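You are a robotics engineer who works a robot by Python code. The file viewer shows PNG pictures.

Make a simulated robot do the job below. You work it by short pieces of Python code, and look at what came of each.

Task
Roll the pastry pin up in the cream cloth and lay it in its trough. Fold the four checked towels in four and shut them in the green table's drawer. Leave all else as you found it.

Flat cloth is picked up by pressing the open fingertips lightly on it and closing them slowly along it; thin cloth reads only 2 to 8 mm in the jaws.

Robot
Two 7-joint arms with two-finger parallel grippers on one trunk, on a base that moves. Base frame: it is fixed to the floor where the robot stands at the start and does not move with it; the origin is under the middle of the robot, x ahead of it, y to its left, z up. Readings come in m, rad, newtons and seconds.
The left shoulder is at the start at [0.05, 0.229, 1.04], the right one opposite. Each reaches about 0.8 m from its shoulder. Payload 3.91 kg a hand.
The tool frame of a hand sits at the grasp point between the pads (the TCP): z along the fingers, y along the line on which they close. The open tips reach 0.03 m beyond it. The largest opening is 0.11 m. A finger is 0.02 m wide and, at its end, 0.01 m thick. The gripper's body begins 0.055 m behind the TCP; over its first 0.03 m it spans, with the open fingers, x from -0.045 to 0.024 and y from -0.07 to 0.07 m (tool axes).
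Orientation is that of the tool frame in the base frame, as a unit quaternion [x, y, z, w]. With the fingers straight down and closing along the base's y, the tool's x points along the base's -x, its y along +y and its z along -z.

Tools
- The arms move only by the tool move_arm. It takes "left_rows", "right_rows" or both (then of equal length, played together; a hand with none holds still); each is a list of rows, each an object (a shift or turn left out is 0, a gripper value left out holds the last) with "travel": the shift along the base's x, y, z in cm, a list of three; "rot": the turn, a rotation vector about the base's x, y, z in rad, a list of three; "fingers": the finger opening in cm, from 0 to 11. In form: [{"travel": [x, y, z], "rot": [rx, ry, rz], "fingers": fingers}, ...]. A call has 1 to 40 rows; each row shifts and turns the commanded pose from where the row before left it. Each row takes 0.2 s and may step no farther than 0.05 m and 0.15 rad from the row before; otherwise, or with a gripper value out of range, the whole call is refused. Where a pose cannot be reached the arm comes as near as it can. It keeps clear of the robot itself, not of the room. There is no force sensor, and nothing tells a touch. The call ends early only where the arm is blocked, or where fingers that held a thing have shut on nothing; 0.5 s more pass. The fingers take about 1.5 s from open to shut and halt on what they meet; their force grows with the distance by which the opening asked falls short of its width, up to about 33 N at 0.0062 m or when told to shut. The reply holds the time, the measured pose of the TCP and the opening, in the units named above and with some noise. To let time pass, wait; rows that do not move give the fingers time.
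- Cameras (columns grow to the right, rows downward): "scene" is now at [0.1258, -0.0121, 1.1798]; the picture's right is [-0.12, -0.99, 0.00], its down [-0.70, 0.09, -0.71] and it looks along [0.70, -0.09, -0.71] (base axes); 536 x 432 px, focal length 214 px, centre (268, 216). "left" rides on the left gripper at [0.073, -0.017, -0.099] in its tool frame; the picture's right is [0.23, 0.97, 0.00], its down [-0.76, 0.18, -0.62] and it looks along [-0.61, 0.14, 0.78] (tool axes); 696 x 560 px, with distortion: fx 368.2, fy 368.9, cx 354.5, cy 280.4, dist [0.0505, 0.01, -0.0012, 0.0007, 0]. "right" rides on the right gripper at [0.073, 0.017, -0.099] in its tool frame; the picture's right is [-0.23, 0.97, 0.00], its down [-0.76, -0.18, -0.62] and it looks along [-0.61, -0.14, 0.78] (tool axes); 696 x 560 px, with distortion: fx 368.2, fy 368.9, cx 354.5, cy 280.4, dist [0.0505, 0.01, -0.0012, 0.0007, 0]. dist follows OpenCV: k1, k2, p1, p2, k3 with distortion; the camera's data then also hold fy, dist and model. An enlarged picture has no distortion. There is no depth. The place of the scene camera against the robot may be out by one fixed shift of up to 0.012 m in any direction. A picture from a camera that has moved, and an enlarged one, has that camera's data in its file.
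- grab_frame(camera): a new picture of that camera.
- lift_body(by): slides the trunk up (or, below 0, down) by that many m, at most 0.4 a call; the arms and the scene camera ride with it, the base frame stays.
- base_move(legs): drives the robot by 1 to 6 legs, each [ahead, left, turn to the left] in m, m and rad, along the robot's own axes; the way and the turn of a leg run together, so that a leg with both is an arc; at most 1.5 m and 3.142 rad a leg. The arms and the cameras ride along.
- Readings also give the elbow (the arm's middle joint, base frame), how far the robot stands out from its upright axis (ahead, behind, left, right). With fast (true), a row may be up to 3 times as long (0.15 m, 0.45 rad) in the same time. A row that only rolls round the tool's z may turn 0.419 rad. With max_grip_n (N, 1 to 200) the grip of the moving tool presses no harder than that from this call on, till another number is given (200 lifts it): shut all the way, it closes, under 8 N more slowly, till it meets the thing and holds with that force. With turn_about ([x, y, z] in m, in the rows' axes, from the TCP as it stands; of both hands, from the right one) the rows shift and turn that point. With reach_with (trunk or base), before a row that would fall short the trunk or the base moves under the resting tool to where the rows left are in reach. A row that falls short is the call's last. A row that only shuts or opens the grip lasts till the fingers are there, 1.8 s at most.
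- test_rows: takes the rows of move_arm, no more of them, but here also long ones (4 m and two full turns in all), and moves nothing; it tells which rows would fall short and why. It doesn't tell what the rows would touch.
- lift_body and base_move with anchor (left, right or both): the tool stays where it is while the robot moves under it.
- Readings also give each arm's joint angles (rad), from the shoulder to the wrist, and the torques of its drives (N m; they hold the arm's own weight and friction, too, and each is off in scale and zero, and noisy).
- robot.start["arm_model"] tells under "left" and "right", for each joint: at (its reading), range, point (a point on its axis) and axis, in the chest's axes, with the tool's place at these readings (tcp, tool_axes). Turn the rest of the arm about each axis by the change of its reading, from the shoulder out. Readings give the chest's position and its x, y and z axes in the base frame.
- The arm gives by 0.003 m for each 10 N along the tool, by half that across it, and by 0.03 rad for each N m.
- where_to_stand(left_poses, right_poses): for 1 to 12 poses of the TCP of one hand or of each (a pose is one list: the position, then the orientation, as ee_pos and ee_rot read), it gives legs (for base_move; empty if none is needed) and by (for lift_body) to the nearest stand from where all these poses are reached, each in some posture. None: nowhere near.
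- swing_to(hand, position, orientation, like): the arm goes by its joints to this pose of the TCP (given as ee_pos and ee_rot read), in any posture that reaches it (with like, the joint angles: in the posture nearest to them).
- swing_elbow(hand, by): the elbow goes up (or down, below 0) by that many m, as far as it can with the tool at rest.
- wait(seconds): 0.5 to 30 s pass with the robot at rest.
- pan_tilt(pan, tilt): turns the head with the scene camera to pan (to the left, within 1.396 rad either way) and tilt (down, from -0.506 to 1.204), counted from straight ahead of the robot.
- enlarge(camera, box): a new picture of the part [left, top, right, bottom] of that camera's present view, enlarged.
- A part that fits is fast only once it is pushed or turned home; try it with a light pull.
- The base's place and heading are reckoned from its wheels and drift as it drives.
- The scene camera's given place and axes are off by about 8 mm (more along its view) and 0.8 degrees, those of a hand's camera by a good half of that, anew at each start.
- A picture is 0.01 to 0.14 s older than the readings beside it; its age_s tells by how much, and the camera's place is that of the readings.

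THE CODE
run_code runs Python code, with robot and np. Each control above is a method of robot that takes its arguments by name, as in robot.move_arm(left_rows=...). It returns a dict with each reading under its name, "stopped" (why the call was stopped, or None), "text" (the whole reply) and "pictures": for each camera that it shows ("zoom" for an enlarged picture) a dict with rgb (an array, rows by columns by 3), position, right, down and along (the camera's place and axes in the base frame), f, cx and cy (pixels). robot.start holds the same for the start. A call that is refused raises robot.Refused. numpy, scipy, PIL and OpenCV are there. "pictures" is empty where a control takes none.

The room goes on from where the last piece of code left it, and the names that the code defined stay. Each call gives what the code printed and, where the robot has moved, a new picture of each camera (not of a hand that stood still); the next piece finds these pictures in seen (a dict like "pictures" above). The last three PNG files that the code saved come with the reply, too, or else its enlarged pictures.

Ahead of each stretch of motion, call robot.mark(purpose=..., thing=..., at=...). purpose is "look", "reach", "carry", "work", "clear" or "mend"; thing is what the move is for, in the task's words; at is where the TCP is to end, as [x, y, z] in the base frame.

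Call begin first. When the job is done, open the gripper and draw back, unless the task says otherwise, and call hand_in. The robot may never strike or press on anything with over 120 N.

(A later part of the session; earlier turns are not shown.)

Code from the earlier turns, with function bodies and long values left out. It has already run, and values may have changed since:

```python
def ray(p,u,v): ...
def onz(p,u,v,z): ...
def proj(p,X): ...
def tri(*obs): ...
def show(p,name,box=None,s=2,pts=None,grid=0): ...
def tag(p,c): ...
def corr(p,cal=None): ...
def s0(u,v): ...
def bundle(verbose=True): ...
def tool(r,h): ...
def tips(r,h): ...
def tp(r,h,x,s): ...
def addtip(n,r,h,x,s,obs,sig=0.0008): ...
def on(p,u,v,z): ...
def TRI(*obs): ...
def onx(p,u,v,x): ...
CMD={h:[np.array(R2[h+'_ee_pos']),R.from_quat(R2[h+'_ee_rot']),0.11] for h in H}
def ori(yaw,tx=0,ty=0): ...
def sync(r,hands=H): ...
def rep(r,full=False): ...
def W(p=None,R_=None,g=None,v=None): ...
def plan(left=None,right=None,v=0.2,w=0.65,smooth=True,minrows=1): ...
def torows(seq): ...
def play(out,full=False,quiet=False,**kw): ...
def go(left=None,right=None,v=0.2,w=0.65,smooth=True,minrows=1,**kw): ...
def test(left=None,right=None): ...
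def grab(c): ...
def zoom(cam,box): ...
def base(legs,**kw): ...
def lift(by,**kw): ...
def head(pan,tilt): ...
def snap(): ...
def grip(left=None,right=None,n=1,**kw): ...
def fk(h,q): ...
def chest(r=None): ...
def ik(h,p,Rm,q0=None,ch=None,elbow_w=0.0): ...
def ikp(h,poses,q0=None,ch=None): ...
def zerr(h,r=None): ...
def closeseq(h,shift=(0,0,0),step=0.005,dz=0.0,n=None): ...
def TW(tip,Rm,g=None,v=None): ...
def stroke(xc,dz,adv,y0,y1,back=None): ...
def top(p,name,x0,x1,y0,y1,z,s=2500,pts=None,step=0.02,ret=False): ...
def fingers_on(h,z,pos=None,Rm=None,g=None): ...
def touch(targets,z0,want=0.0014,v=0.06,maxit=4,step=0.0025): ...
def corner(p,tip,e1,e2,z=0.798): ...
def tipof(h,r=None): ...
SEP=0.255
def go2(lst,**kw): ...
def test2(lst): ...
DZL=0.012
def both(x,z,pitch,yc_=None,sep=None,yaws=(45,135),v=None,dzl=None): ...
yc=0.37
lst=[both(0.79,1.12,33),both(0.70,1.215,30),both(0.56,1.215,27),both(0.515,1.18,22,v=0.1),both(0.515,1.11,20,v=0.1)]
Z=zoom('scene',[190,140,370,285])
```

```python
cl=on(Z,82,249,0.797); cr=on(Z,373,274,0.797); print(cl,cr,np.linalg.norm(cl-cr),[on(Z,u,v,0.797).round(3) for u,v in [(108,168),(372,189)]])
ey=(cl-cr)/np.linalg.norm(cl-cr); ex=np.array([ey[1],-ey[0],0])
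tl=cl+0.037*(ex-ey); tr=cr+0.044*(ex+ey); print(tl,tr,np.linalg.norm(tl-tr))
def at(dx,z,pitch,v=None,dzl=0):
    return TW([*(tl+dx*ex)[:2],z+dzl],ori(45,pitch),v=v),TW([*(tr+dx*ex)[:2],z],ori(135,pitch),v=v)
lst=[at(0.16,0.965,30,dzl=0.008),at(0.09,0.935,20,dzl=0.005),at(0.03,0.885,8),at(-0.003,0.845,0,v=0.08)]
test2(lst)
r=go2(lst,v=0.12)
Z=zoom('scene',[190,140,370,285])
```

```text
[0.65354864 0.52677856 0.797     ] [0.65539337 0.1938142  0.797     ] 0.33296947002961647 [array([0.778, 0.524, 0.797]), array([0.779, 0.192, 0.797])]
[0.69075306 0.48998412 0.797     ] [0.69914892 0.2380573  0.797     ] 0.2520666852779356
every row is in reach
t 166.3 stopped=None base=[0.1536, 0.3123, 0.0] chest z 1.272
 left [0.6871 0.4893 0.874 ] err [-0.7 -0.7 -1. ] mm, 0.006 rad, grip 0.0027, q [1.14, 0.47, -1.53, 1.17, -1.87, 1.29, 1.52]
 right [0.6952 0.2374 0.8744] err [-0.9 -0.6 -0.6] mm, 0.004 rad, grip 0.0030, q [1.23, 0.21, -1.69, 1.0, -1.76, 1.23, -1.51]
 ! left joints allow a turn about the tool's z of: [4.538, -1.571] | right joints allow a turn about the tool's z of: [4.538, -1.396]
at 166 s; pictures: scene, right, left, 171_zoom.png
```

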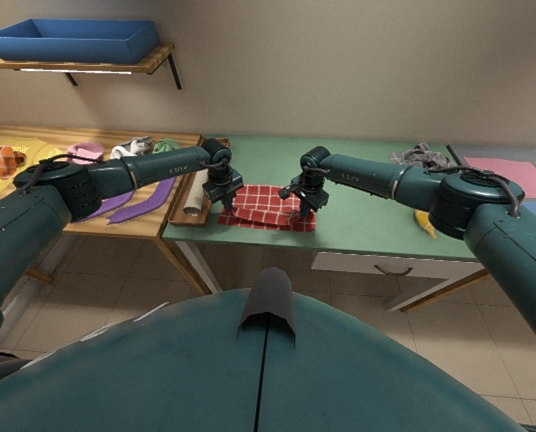

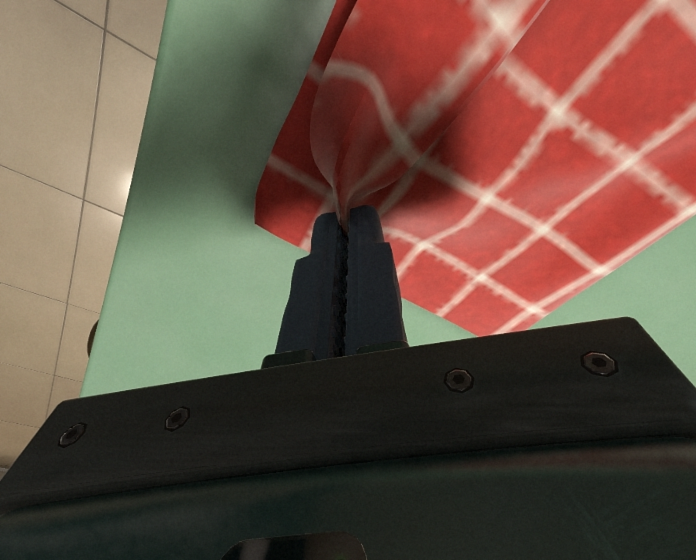

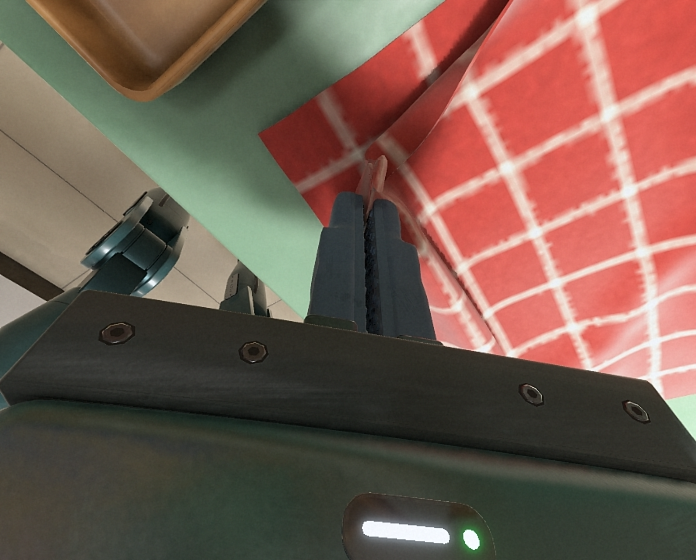

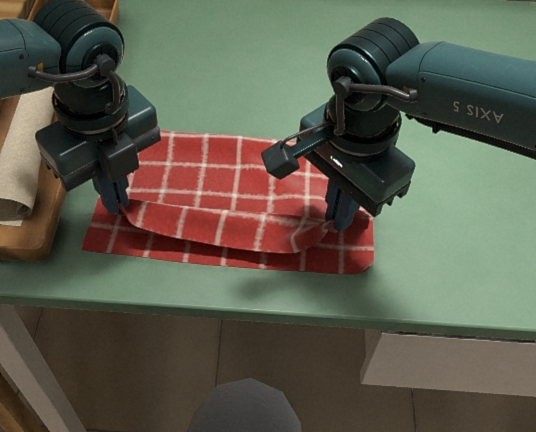

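```python
S=snap()
cl2,dl=corner(S['left'],(259,134),(440,0),(322,225),z=0.797)
cr2,dr=corner(S['right'],(250,220),(312,63),(476,334),z=0.799)
tl=cl2+0.038*(ex-ey); tr=cr2+0.044*(ex+ey); print(tl,tr,np.linalg.norm(tl-tr))
r=go(W([*tl[:2],0.8305]),W([*tr[:2],0.833]),v=0.05,full=True)
Z=zoom('scene',[200,160,340,273])
```

```text
tip [0.6549 0.5324 0.797 ] diag -47 angle 93
tip [0.6606 0.192  0.799 ] diag 47 angle 94
[0.69309397 0.49458697 0.797     ] [0.70439421 0.23620531 0.799     ] 0.2586363791211367
t 168.8 stopped=None base=[0.1536, 0.3123, 0.0] chest z 1.272
 left [0.693  0.4938 0.8301] err [-0.1 -0.8 -0.4] mm, 0.005 rad, grip 0.0027, q [1.08, 0.4, -1.54, 1.0, -1.88, 1.2, 1.43]
    tq [13.71, 1.79, 3.81, -0.54, -0.35, 0.15, -0.05] elbow [0.4609, 0.6449, 1.135]
 right [0.7036 0.2378 0.8347] err [-0.8  1.6  1.7] mm, 0.006 rad, grip 0.0030, q [1.16, 0.12, -1.7, 0.79, -1.75, 1.16, -1.62]
    tq [12.51, 0.49, 2.74, -0.05, -0.3, 0.21, 0.04] elbow [0.4869, 0.067, 1.146]
 ! left joints allow a turn about the tool's z of: [4.363, -1.571] | right joints allow a turn about the tool's z of: [4.712, -1.396]
at 169 s; pictures: scene, right, left, 174_zoom.png
```

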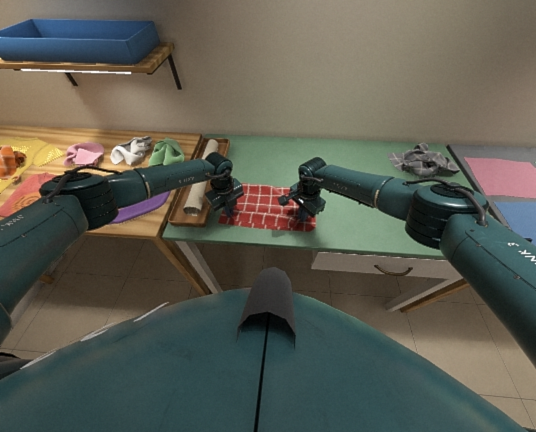

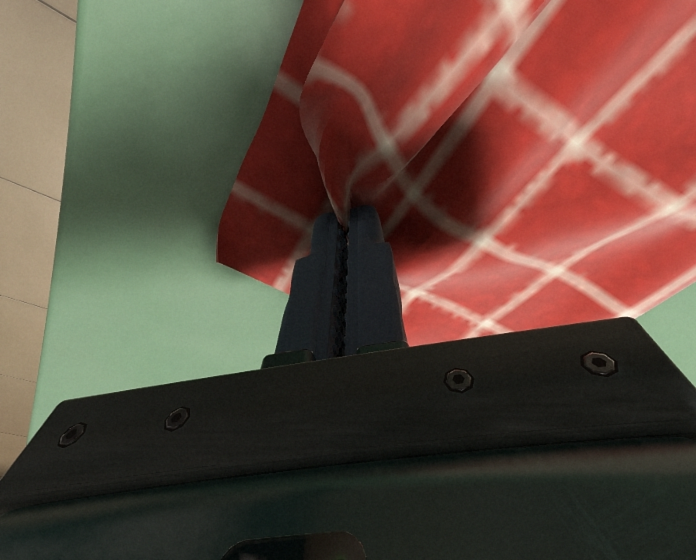

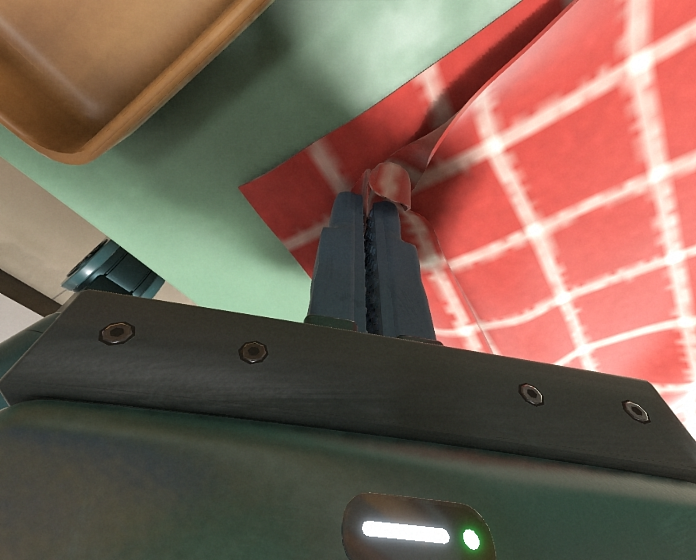

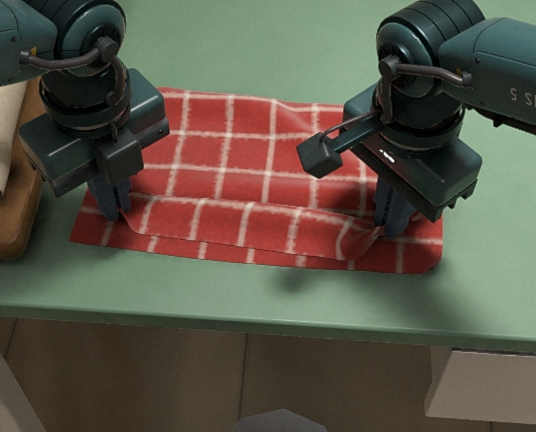

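```python
def openseq(h,g1,shift,n=9,dz=0.0,up=0.05):
    p,Rm,g=CMD[h]; seq=[(p.copy(),Rm,g)]; p=p+[0,0,dz]; shift=np.array(shift)
    seq.append((p.copy(),Rm,g))
    seq.append((p+shift*0.1,Rm,0.013))
    for x in np.linspace(0.013,g1,n): seq.append((p+shift*(x-0.003)/(g1-0.003),Rm,x))
    p=p+shift; seq.append((p,Rm,g1))
    for f in (0.08,0.3,0.65,0.9,1): seq.append((p+[0,0,up*f],Rm,g1))
    return seq
robot.mark(purpose='clear', thing='red checked towel', at=[0.68,0.215,0.885])
r=play({'left':openseq('left',0.042,-0.022*dl,dz=-0.002),'right':openseq('right',0.056,-0.028*dr,dz=0.001)})
Z=zoom('scene',[200,160,340,273])
```

```text
t 172.5 stopped=None base=[0.1536, 0.3123, 0.0] chest z 1.272
 left [0.6778 0.5109 0.8779] err [-0.2  0.3 -0.6] mm, 0.002 rad, grip 0.0421, q [1.16, 0.55, -1.56, 1.25, -1.85, 1.27, 1.52]
 right [0.6848 0.2156 0.8837] err [-0.4 -0.2 -0.3] mm, 0.005 rad, grip 0.0559, q [1.25, 0.31, -1.7, 1.13, -1.77, 1.24, -1.47]
 ! left joints allow a turn about the tool's z of: [4.538, -1.571] | right joints allow a turn about the tool's z of: [4.538, -1.396]
at 173 s; pictures: scene, right, left, 177_zoom.png
```

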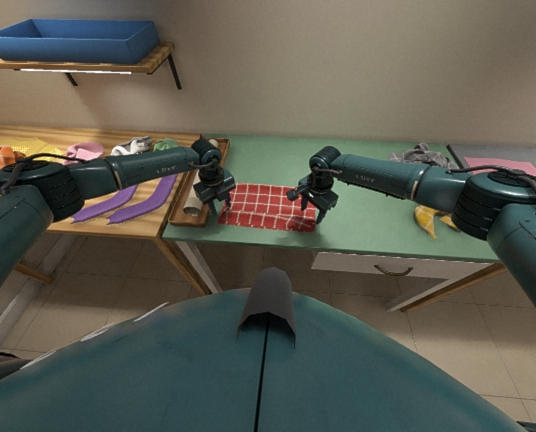

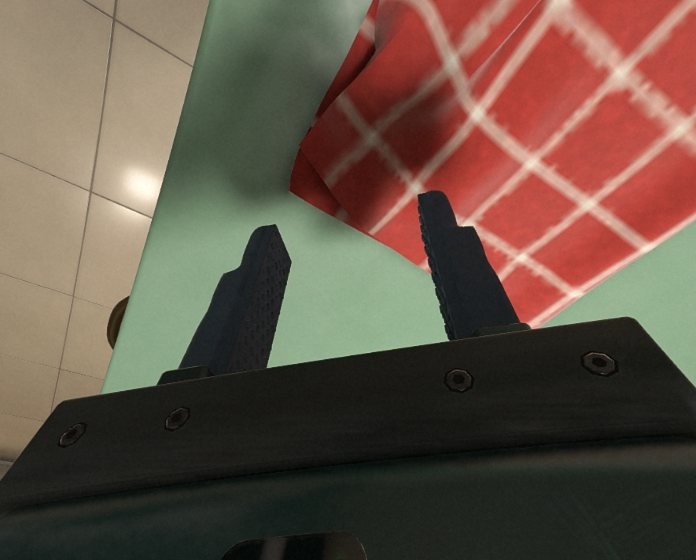

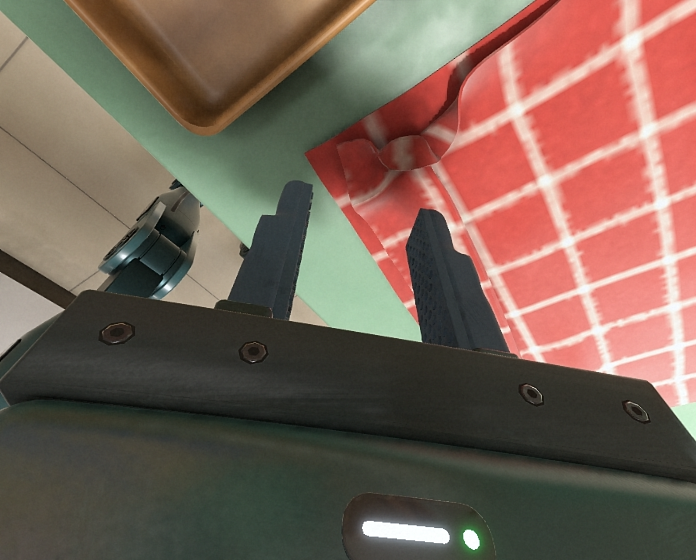

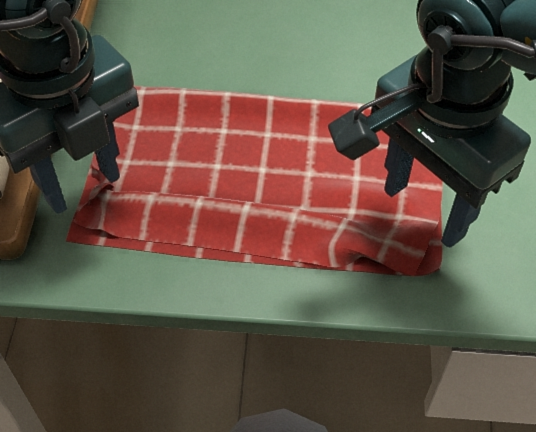

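```python
S=snap()
Zl=zoom('left',[280,40,580,300])
Zr=zoom('right',[270,0,600,266])
top(Z,'a.png',0.60,0.90,0.14,0.58,0.799,s=2200)
```

```text
at 173 s; pictures: a.png
```

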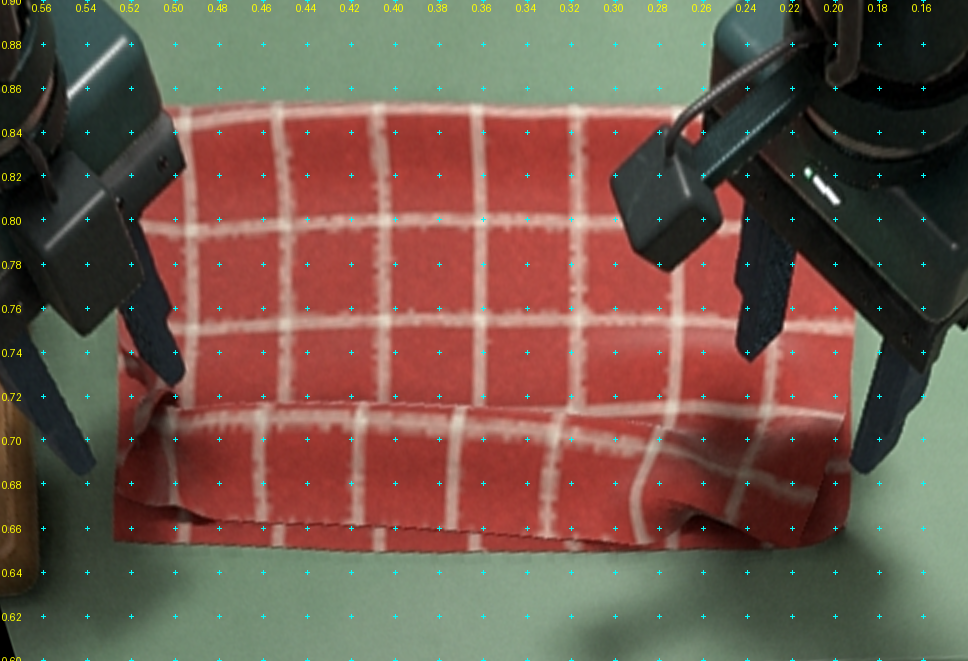

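```python
robot.mark(purpose='mend', thing='red checked towel: pleat in the top layer', at=[0.683,0.487,0.83])
Lw=[W([0.683,0.488,0.85],ori(0),0.05),W([0.683,0.488,0.8265],v=0.05)]
Rw=[W([0.678,0.252,0.855],ori(180),0.05),W([0.678,0.252,0.832],v=0.05)]
r=go(Lw,Rw,v=0.1)
Zl=zoom('left',[220,110,500,335]); Zr=zoom('right',[220,110,500,335])
```

```text
t 175.0 stopped=None base=[0.1535, 0.3123, 0.0] chest z 1.272
 left [0.6835 0.4879 0.8283] err [ 0.5 -0.1  1.8] mm, 0.006 rad, grip 0.0491, q [1.11, 0.41, -1.62, 1.05, -1.84, 1.17, 0.7]
 right [0.6773 0.251  0.8331] err [-0.7 -1.   1.1] mm, 0.003 rad, grip 0.0497, q [1.18, 0.16, -1.76, 0.94, -1.76, 1.15, -2.27]
 ! left joints allow a turn about the tool's z of: [3.665, -2.269] | right joints allow a turn about the tool's z of: [5.411, -0.698]
at 175 s; pictures: scene, right, left, 182_zoom.png, 183_zoom.png
```

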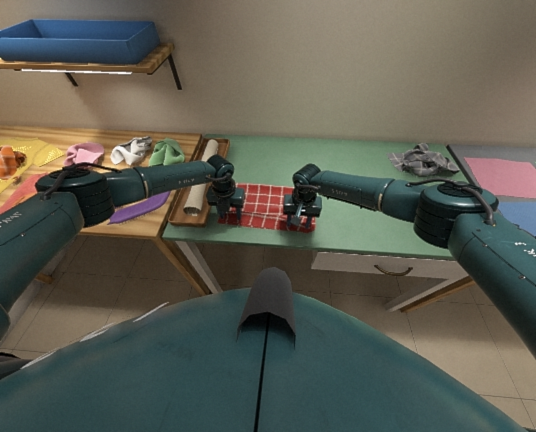

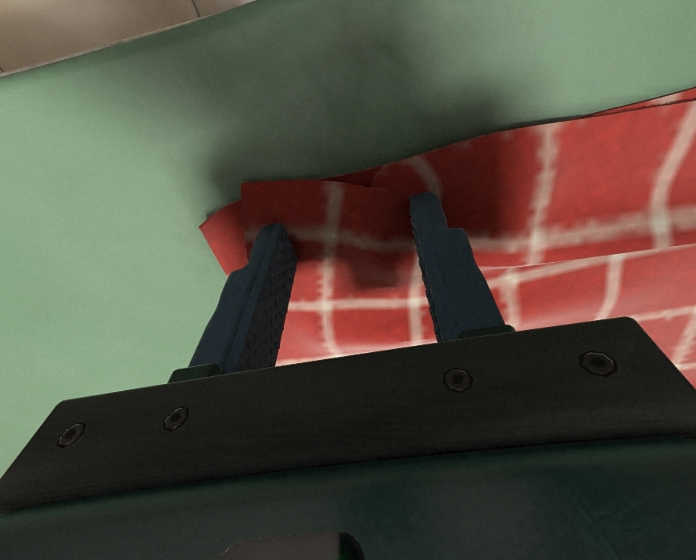

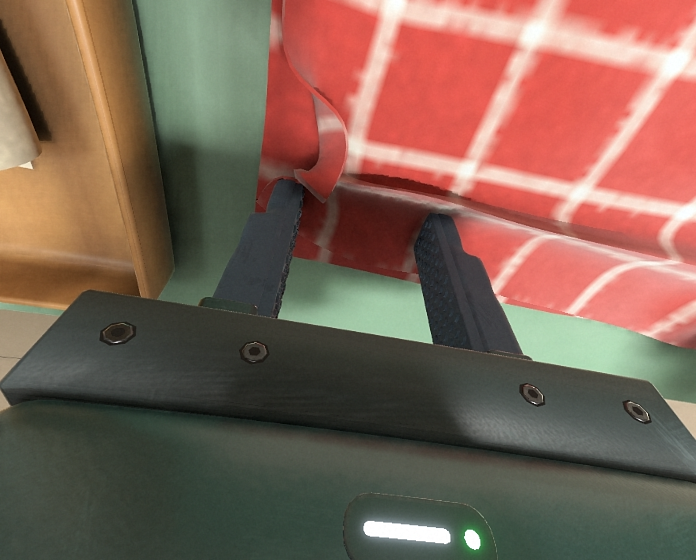

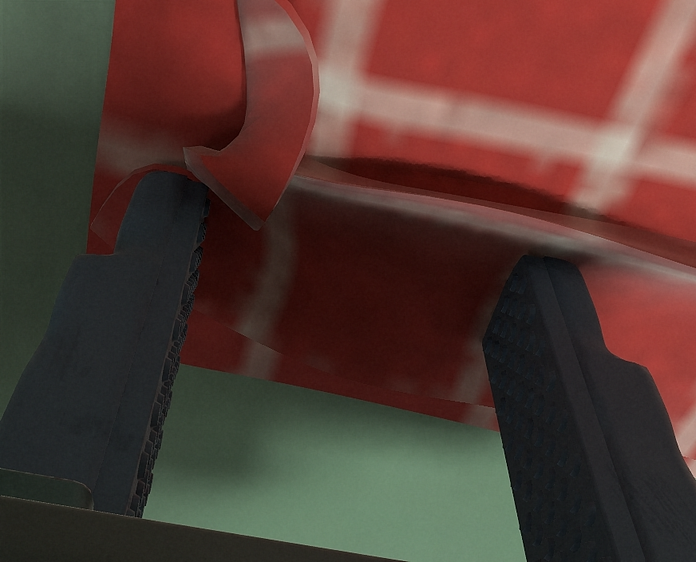

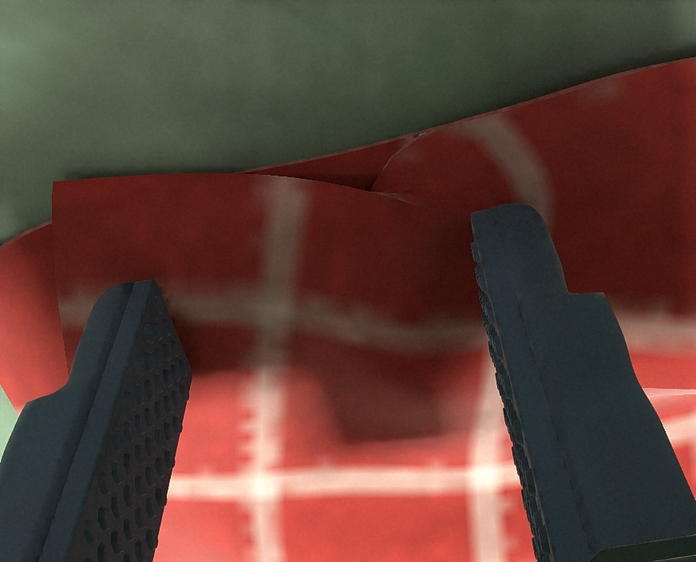

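```python
r=play({'left':closeseq('left',(0,-0.022,0)),'right':closeseq('right',(0,0.022,0),dz=-0.0005)})
r=go(W(CMD['left'][0]+[0.003,0,0.035]),W(CMD['right'][0]+[0.003,0,0.035]),v=0.08)
Z=zoom('scene',[200,160,340,273])
```

```text
Traceback (most recent call last):
  File "code67", line 2, in <module>
    r=play({'left':closeseq('left',(0,-0.022,0)),'right':closeseq('right',(0,0.022,0),dz=-0.0005)})
  File "code10", line 71, in play
    r=robot.move_arm(**{h+'_rows':torows(s[i:i+41]) for h,s in out.items()},**kw)
Refused: give rows for one hand, or as many for the one as for the other
at 175 s; pictures: none, as the robot has not moved
```

```python
_play=play
def play(out,**kw):
    n=max(len(s) for s in out.values())
    return _play({h:list(s)+[s[-1]]*(n-len(s)) for h,s in out.items()},**kw)
r=play({'left':closeseq('left',(0,-0.022,0),dz=-0.0001),'right':closeseq('right',(0,0.022,0),dz=-0.0005)})
r=go(W(CMD['left'][0]+[0.003,0,0.035]),W(CMD['right'][0]+[0.003,0,0.035]),v=0.08)
Z=zoom('scene',[200,160,340,273])
```

```text
t 177.5 stopped=None base=[0.1535, 0.3122, 0.0] chest z 1.272
 left [0.6838 0.4659 0.8286] err [ 0.8 -0.1  2.2] mm, 0.007 rad, grip 0.0038, q [1.11, 0.36, -1.62, 1.03, -1.86, 1.18, 0.74]
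 right [0.6776 0.2733 0.8327] err [-0.4 -0.7  1.2] mm, 0.007 rad, grip 0.0027, q [1.17, 0.09, -1.76, 0.88, -1.76, 1.16, -2.26]
 ! left joints allow a turn about the tool's z of: [3.665, -2.269] | right joints allow a turn about the tool's z of: [5.411, -0.698]
t 178.9 stopped=None base=[0.1536, 0.3123, 0.0] chest z 1.272
 left [0.6864 0.4657 0.8613] err [ 0.4 -0.3 -0.1] mm, 0.006 rad, grip 0.0027, q [1.16, 0.4, -1.61, 1.12, -1.84, 1.24, 0.77]
 right [0.6804 0.2736 0.8665] err [-0.6 -0.4  0. ] mm, 0.005 rad, grip 0.0027, q [1.23, 0.13, -1.74, 0.99, -1.75, 1.21, -2.22]
 ! left joints allow a turn about the tool's z of: [3.665, -2.269] | right joints allow a turn about the tool's z of: [5.236, -0.698]
at 179 s; pictures: scene, right, left, 187_zoom.png
```

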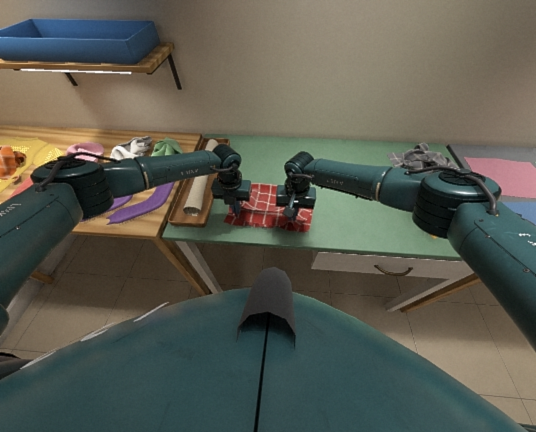

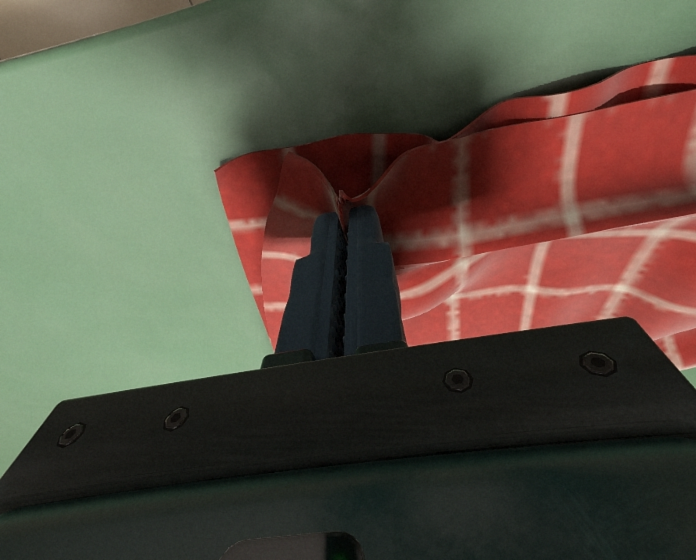

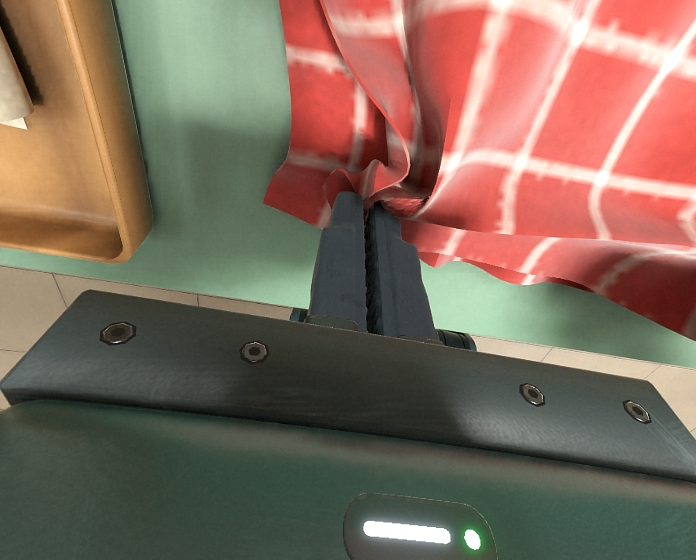

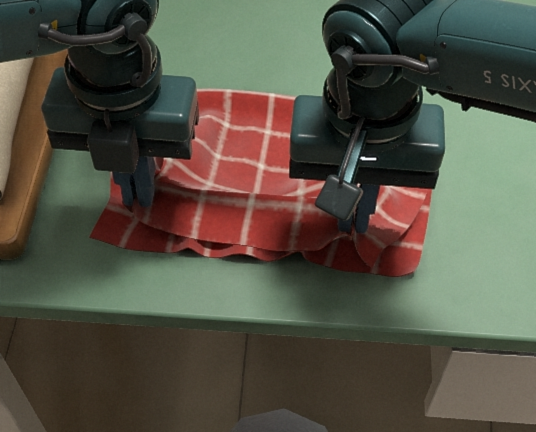

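```python
SEP=0.197; yc=0.365; DZL=0.0
YW=(0,180)
def both(x,z,pitch,v=None,dzl=None,y=None,s=None):
    y=yc if y is None else y; s=SEP if s is None else s; d=DZL if dzl is None else dzl
    return TW([x,y+s/2,z+d],ori(YW[0],pitch),v=v),TW([x,y-s/2,z],ori(YW[1],pitch),v=v)
lst=[both(0.74,0.93,10),both(0.75,1.10,25),both(0.69,1.235,30),both(0.56,1.235,27),both(0.51,1.19,22,v=0.1),both(0.51,1.12,20,v=0.1)]
test2(lst)
r=go2(lst,v=0.17)
Z=zoom('scene',[170,130,390,307])
```

```text
every row is in reach
t 185.1 stopped=None base=[0.1535, 0.3123, 0.0] chest z 1.273
 left [0.5    0.4628 1.1482] err [ 0.3 -0.7  0. ] mm, 0.005 rad, grip 0.0027, q [1.64, 0.85, -1.4, 2.43, -1.73, 1.68, 1.55]
 right [0.4993 0.2665 1.1473] err [-0.4  0.  -0.9] mm, 0.005 rad, grip 0.0027, q [1.8, 0.44, -1.58, 2.25, -1.69, 1.6, -1.32]
 ! left joints allow a turn about the tool's z of: [4.538, -1.396] | right joints allow a turn about the tool's z of: [4.363, -1.571]
at 186 s; pictures: scene, right, left, 191_zoom.png
```

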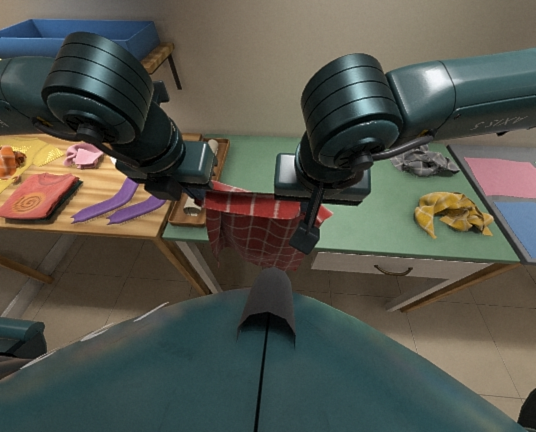

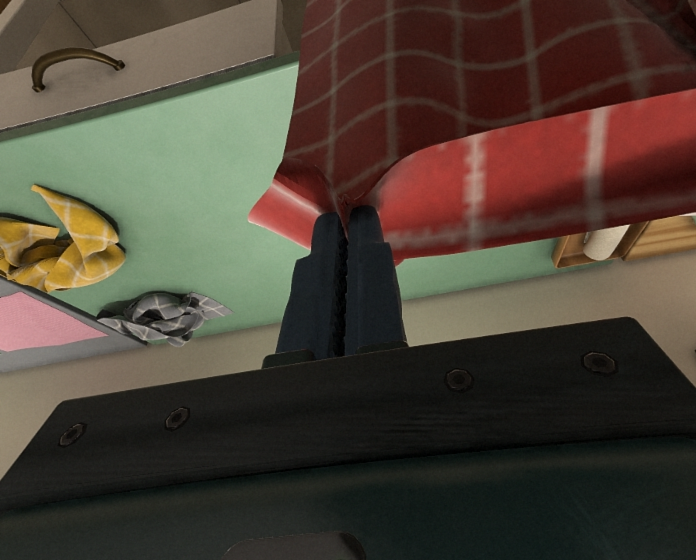

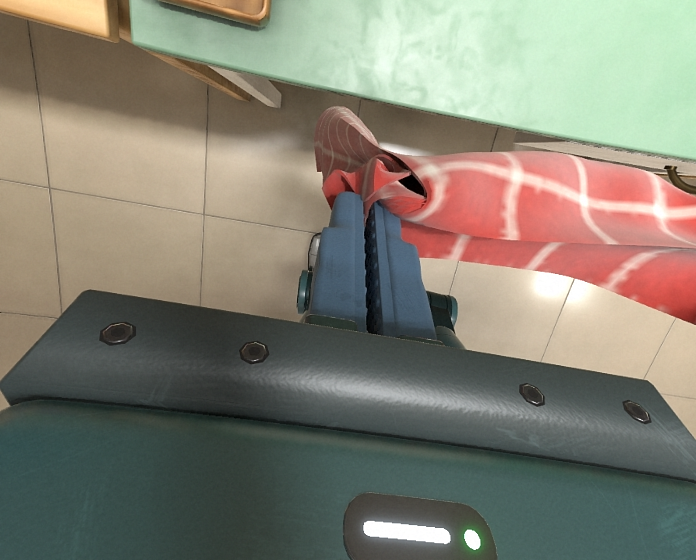

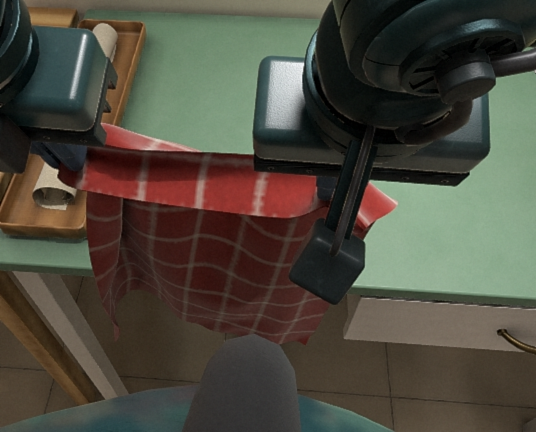

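```python
robot.mark(purpose='work', thing='red checked towel: lay it down and fold it in half', at=[0.88,0.27,1.0])
lst=[both(0.555,1.0,20),both(0.65,0.93,24),both(0.78,0.93,30),both(0.895,0.975,35)]
test2(lst)
r=go2(lst,v=0.14)
Z=zoom('scene',[190,140,370,285])
```

```text
every row is in reach
t 190.8 stopped=None base=[0.1535, 0.3123, 0.0] chest z 1.273
 left [0.8776 0.4629 0.9996] err [-0.2 -0.6  0. ] mm, 0.006 rad, grip 0.0027, q [1.37, 0.22, -1.57, 0.73, -2.05, 0.88, 0.68]
 right [0.8773 0.2666 0.9984] err [-0.5  0.1 -1.2] mm, 0.005 rad, grip 0.0027, q [1.4, -0.09, -1.74, 0.43, -1.9, 0.85, -2.42]
 ! left joints allow a turn about the tool's z of: [3.665, -2.443] | right joints allow a turn about the tool's z of: [5.411, -0.524]
at 192 s; pictures: scene, right, left, 195_zoom.png
```

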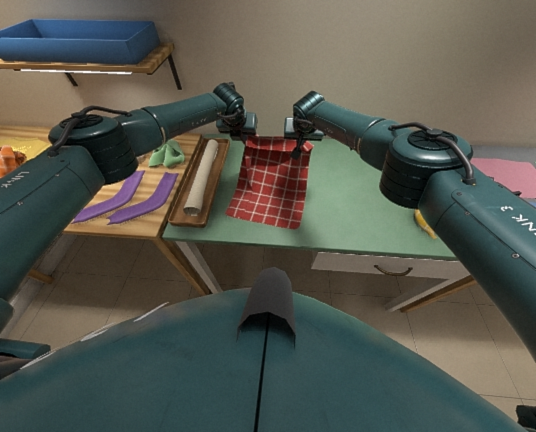

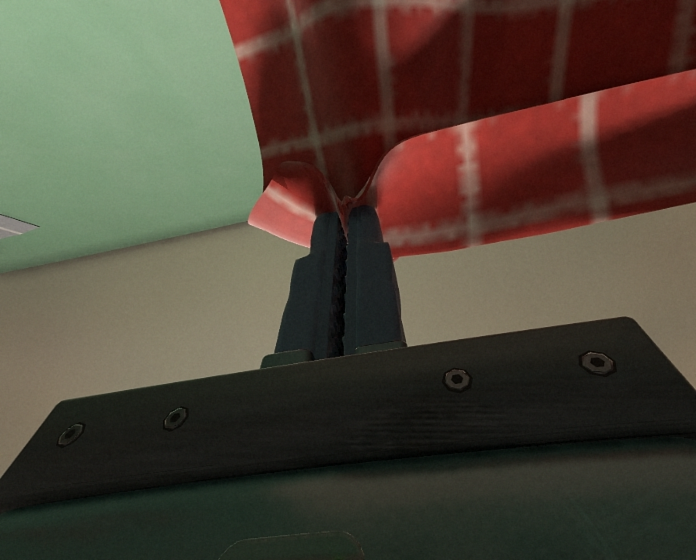

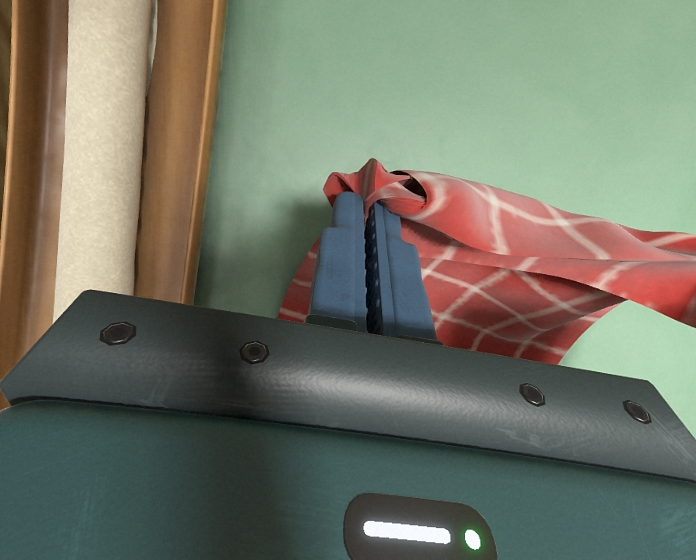

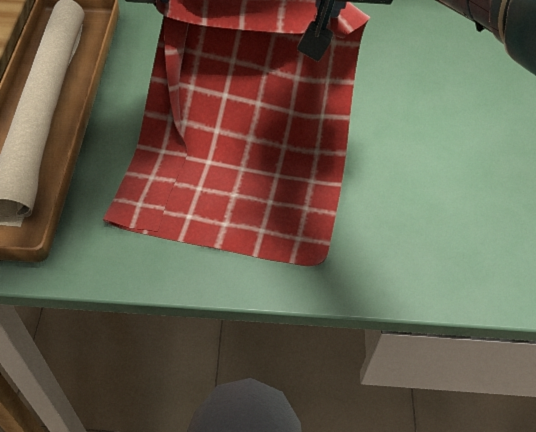

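```python
robot.mark(purpose='mend', thing='red checked towel: set it down for a wider grip', at=[0.92,0.27,0.87])
r=lift(-0.10)
lst=[both(0.925,0.845,35)]
test2(lst)
r=go2(lst,v=0.1,quiet=True)
r=go([W(None,None,0.03),W([0.84,0.47,0.93],ori(15,20),0.056),W([0.72,0.46,0.90],ori(42,0))],[W(None,None,0.03),W([0.84,0.27,0.93],ori(165,20),0.056),W([0.70,0.27,0.90],ori(130,0))],v=0.16)
Z=zoom('scene',[190,110,350,240])
```

```text
t 193.3 stopped=None base=[0.1535, 0.3123, 0.0] chest z 1.173
 left [0.8772 0.4628 0.9004] err [0. 0. 0.] mm, 0.000 rad, grip 0.0027, q [1.37, 0.22, -1.58, 0.73, -2.04, 0.88, 0.68]
 right [0.8775 0.2664 0.8991] err [0. 0. 0.] mm, 0.000 rad, grip 0.0027, q [1.4, -0.1, -1.75, 0.42, -1.89, 0.85, -2.43]
left hand would fall short: row 1 (row 1: the arm is stretched; short by 0.01 m and 0.0 rad; the last pose is in reach with the trunk moved by -0.05 m; with reach_with the robot looks for a place from which the rows are in reach)
right hand would fall short: row 1 (row 1: the arm is stretched; short by 0.034 m and 0.0 rad; no clear posture reaches the last pose from here; it does with the base 0.1 m ahead and 0.0 to the left; with reach_with the robot looks for a place from which the rows are in reach)
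Traceback (most recent call last):
  File "code71", line 5, in <module>
    test2(lst)
    ~~~~~^^^^^
  File "code57", line 11, in test2
    t=test([a for a,b in lst],[b for a,b in lst]); assert 'every row is in reach' in t['text']
                                                          ^^^^^^^^^^^^^^^^^^^^^^^^^^^^^^^^^^^^
AssertionError
at 194 s; pictures: scene, right, left
```

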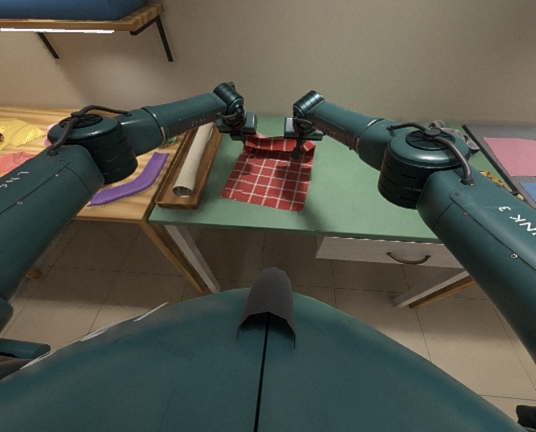

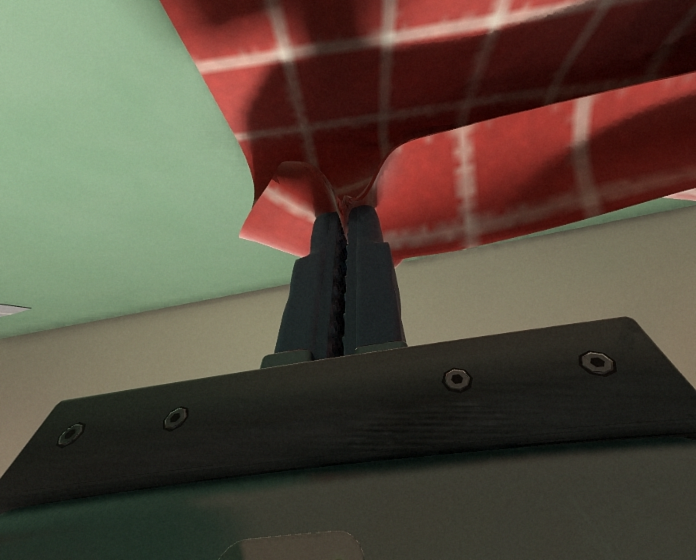

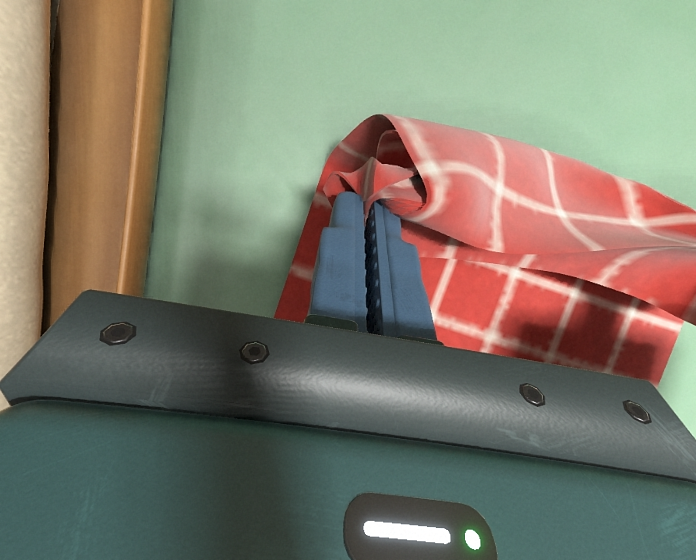

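```python
Z=zoom('scene',[200,130,330,235])
tl,dl=corner(Z,(88,275),(125,200),(250,300)); 
r=go([W(None,None,0.035),W([0.83,0.47,0.94],ori(15,20),0.056),W([0.715,0.465,0.885],ori(42,0))],[W(None,None,0.035),W([0.83,0.27,0.94],ori(165,20),0.056),W([0.695,0.275,0.885],ori(130,0))],v=0.16)
Z2_=zoom('scene',[190,110,350,240])
```

```text
tip [0.6904 0.5044 0.798 ] diag -51 angle 87
t 196.9 stopped=None base=[0.1535, 0.3123, 0.0] chest z 1.173
 left [0.715  0.4656 0.8842] err [ 0.   0.6 -0.8] mm, 0.008 rad, grip 0.0548, q [1.34, 0.44, -1.49, 1.2, -1.77, 1.47, 1.49]
 right [0.6946 0.2752 0.8848] err [-0.4  0.2 -0.2] mm, 0.004 rad, grip 0.0554, q [1.42, 0.19, -1.66, 1.13, -1.66, 1.41, -1.31]
 ! left joints allow a turn about the tool's z of: [4.363, -1.571] | right joints allow a turn about the tool's z of: [4.363, -1.571]
at 197 s; pictures: scene, right, left, 200_zoom.png, 202_zoom.png
```

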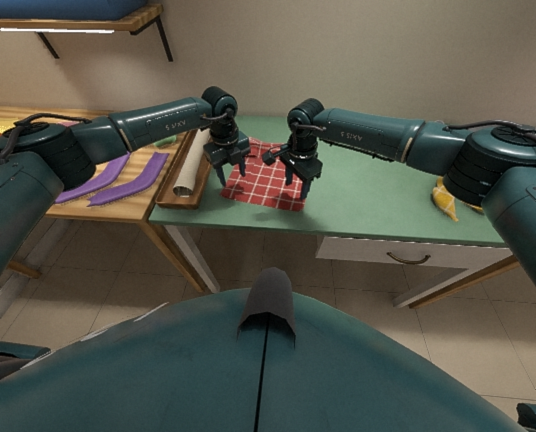

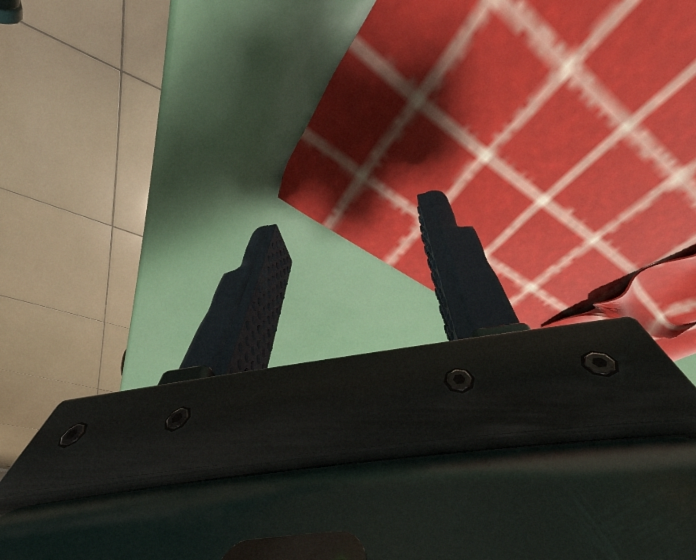

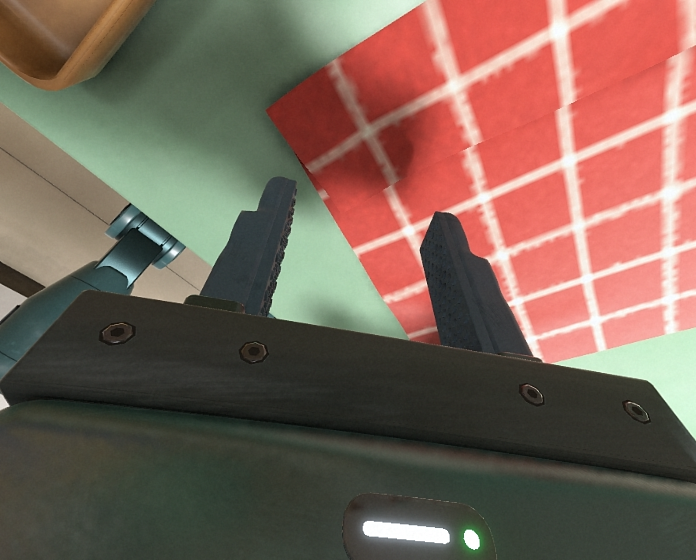

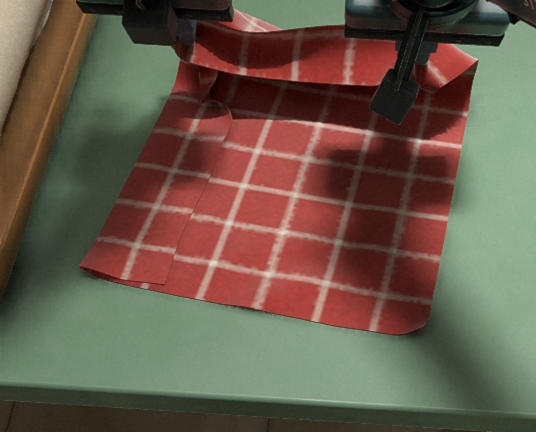

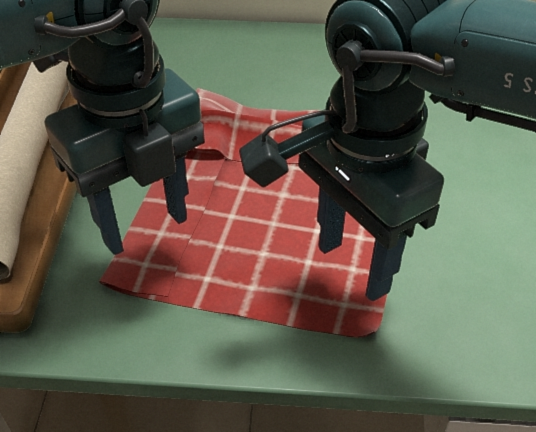

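```python
S=snap()
Zl=zoom('left',[250,60,530,285])
print([on(S['left'],u,v,0.798).round(4) for u,v in [(266,110),(385,190),(560,108),(660,65),(335,222),(420,5)]],on(Z,168,284,0.798))
tr,dr=corner(S['right'],(277,197),(375,0),(432,293),z=0.8)
```

```text
[array([0.6929, 0.5146, 0.798 ]), array([0.718 , 0.4475, 0.798 ]), array([0.8067, 0.434 , 0.798 ]), array([0.845, 0.426, 0.798]), array([0.6834, 0.4475, 0.798 ]), array([0.7716, 0.5066, 0.798 ])] [0.68804904 0.44186237 0.798     ]
tip [0.6645 0.2464 0.8   ] diag 38 angle 95
at 197 s; pictures: 204_zoom.png
```

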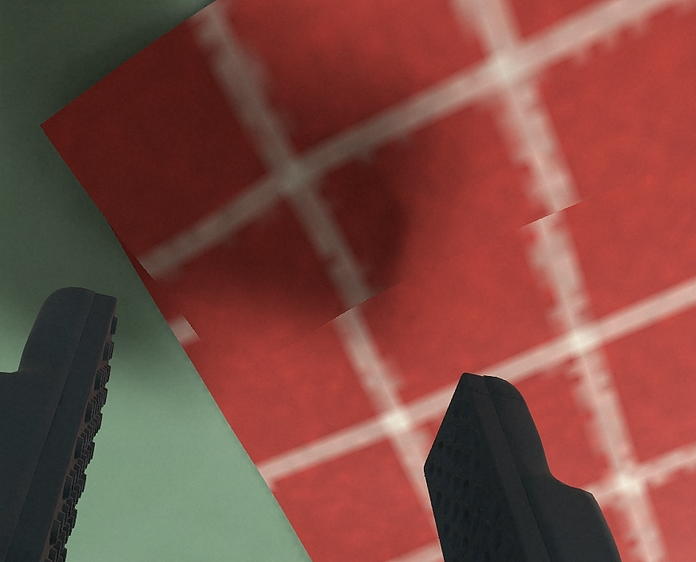

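```python
Za=zoom('left',[255,95,375,245])
show(Z,'a.png',box=[60,220,220,320],s=6)
Zb=zoom('scene',[225,125,275,175])
show(Za,'b.png'); show(Zb,'c.png')
```

```text
at 197 s; pictures: a.png, b.png, c.png
```

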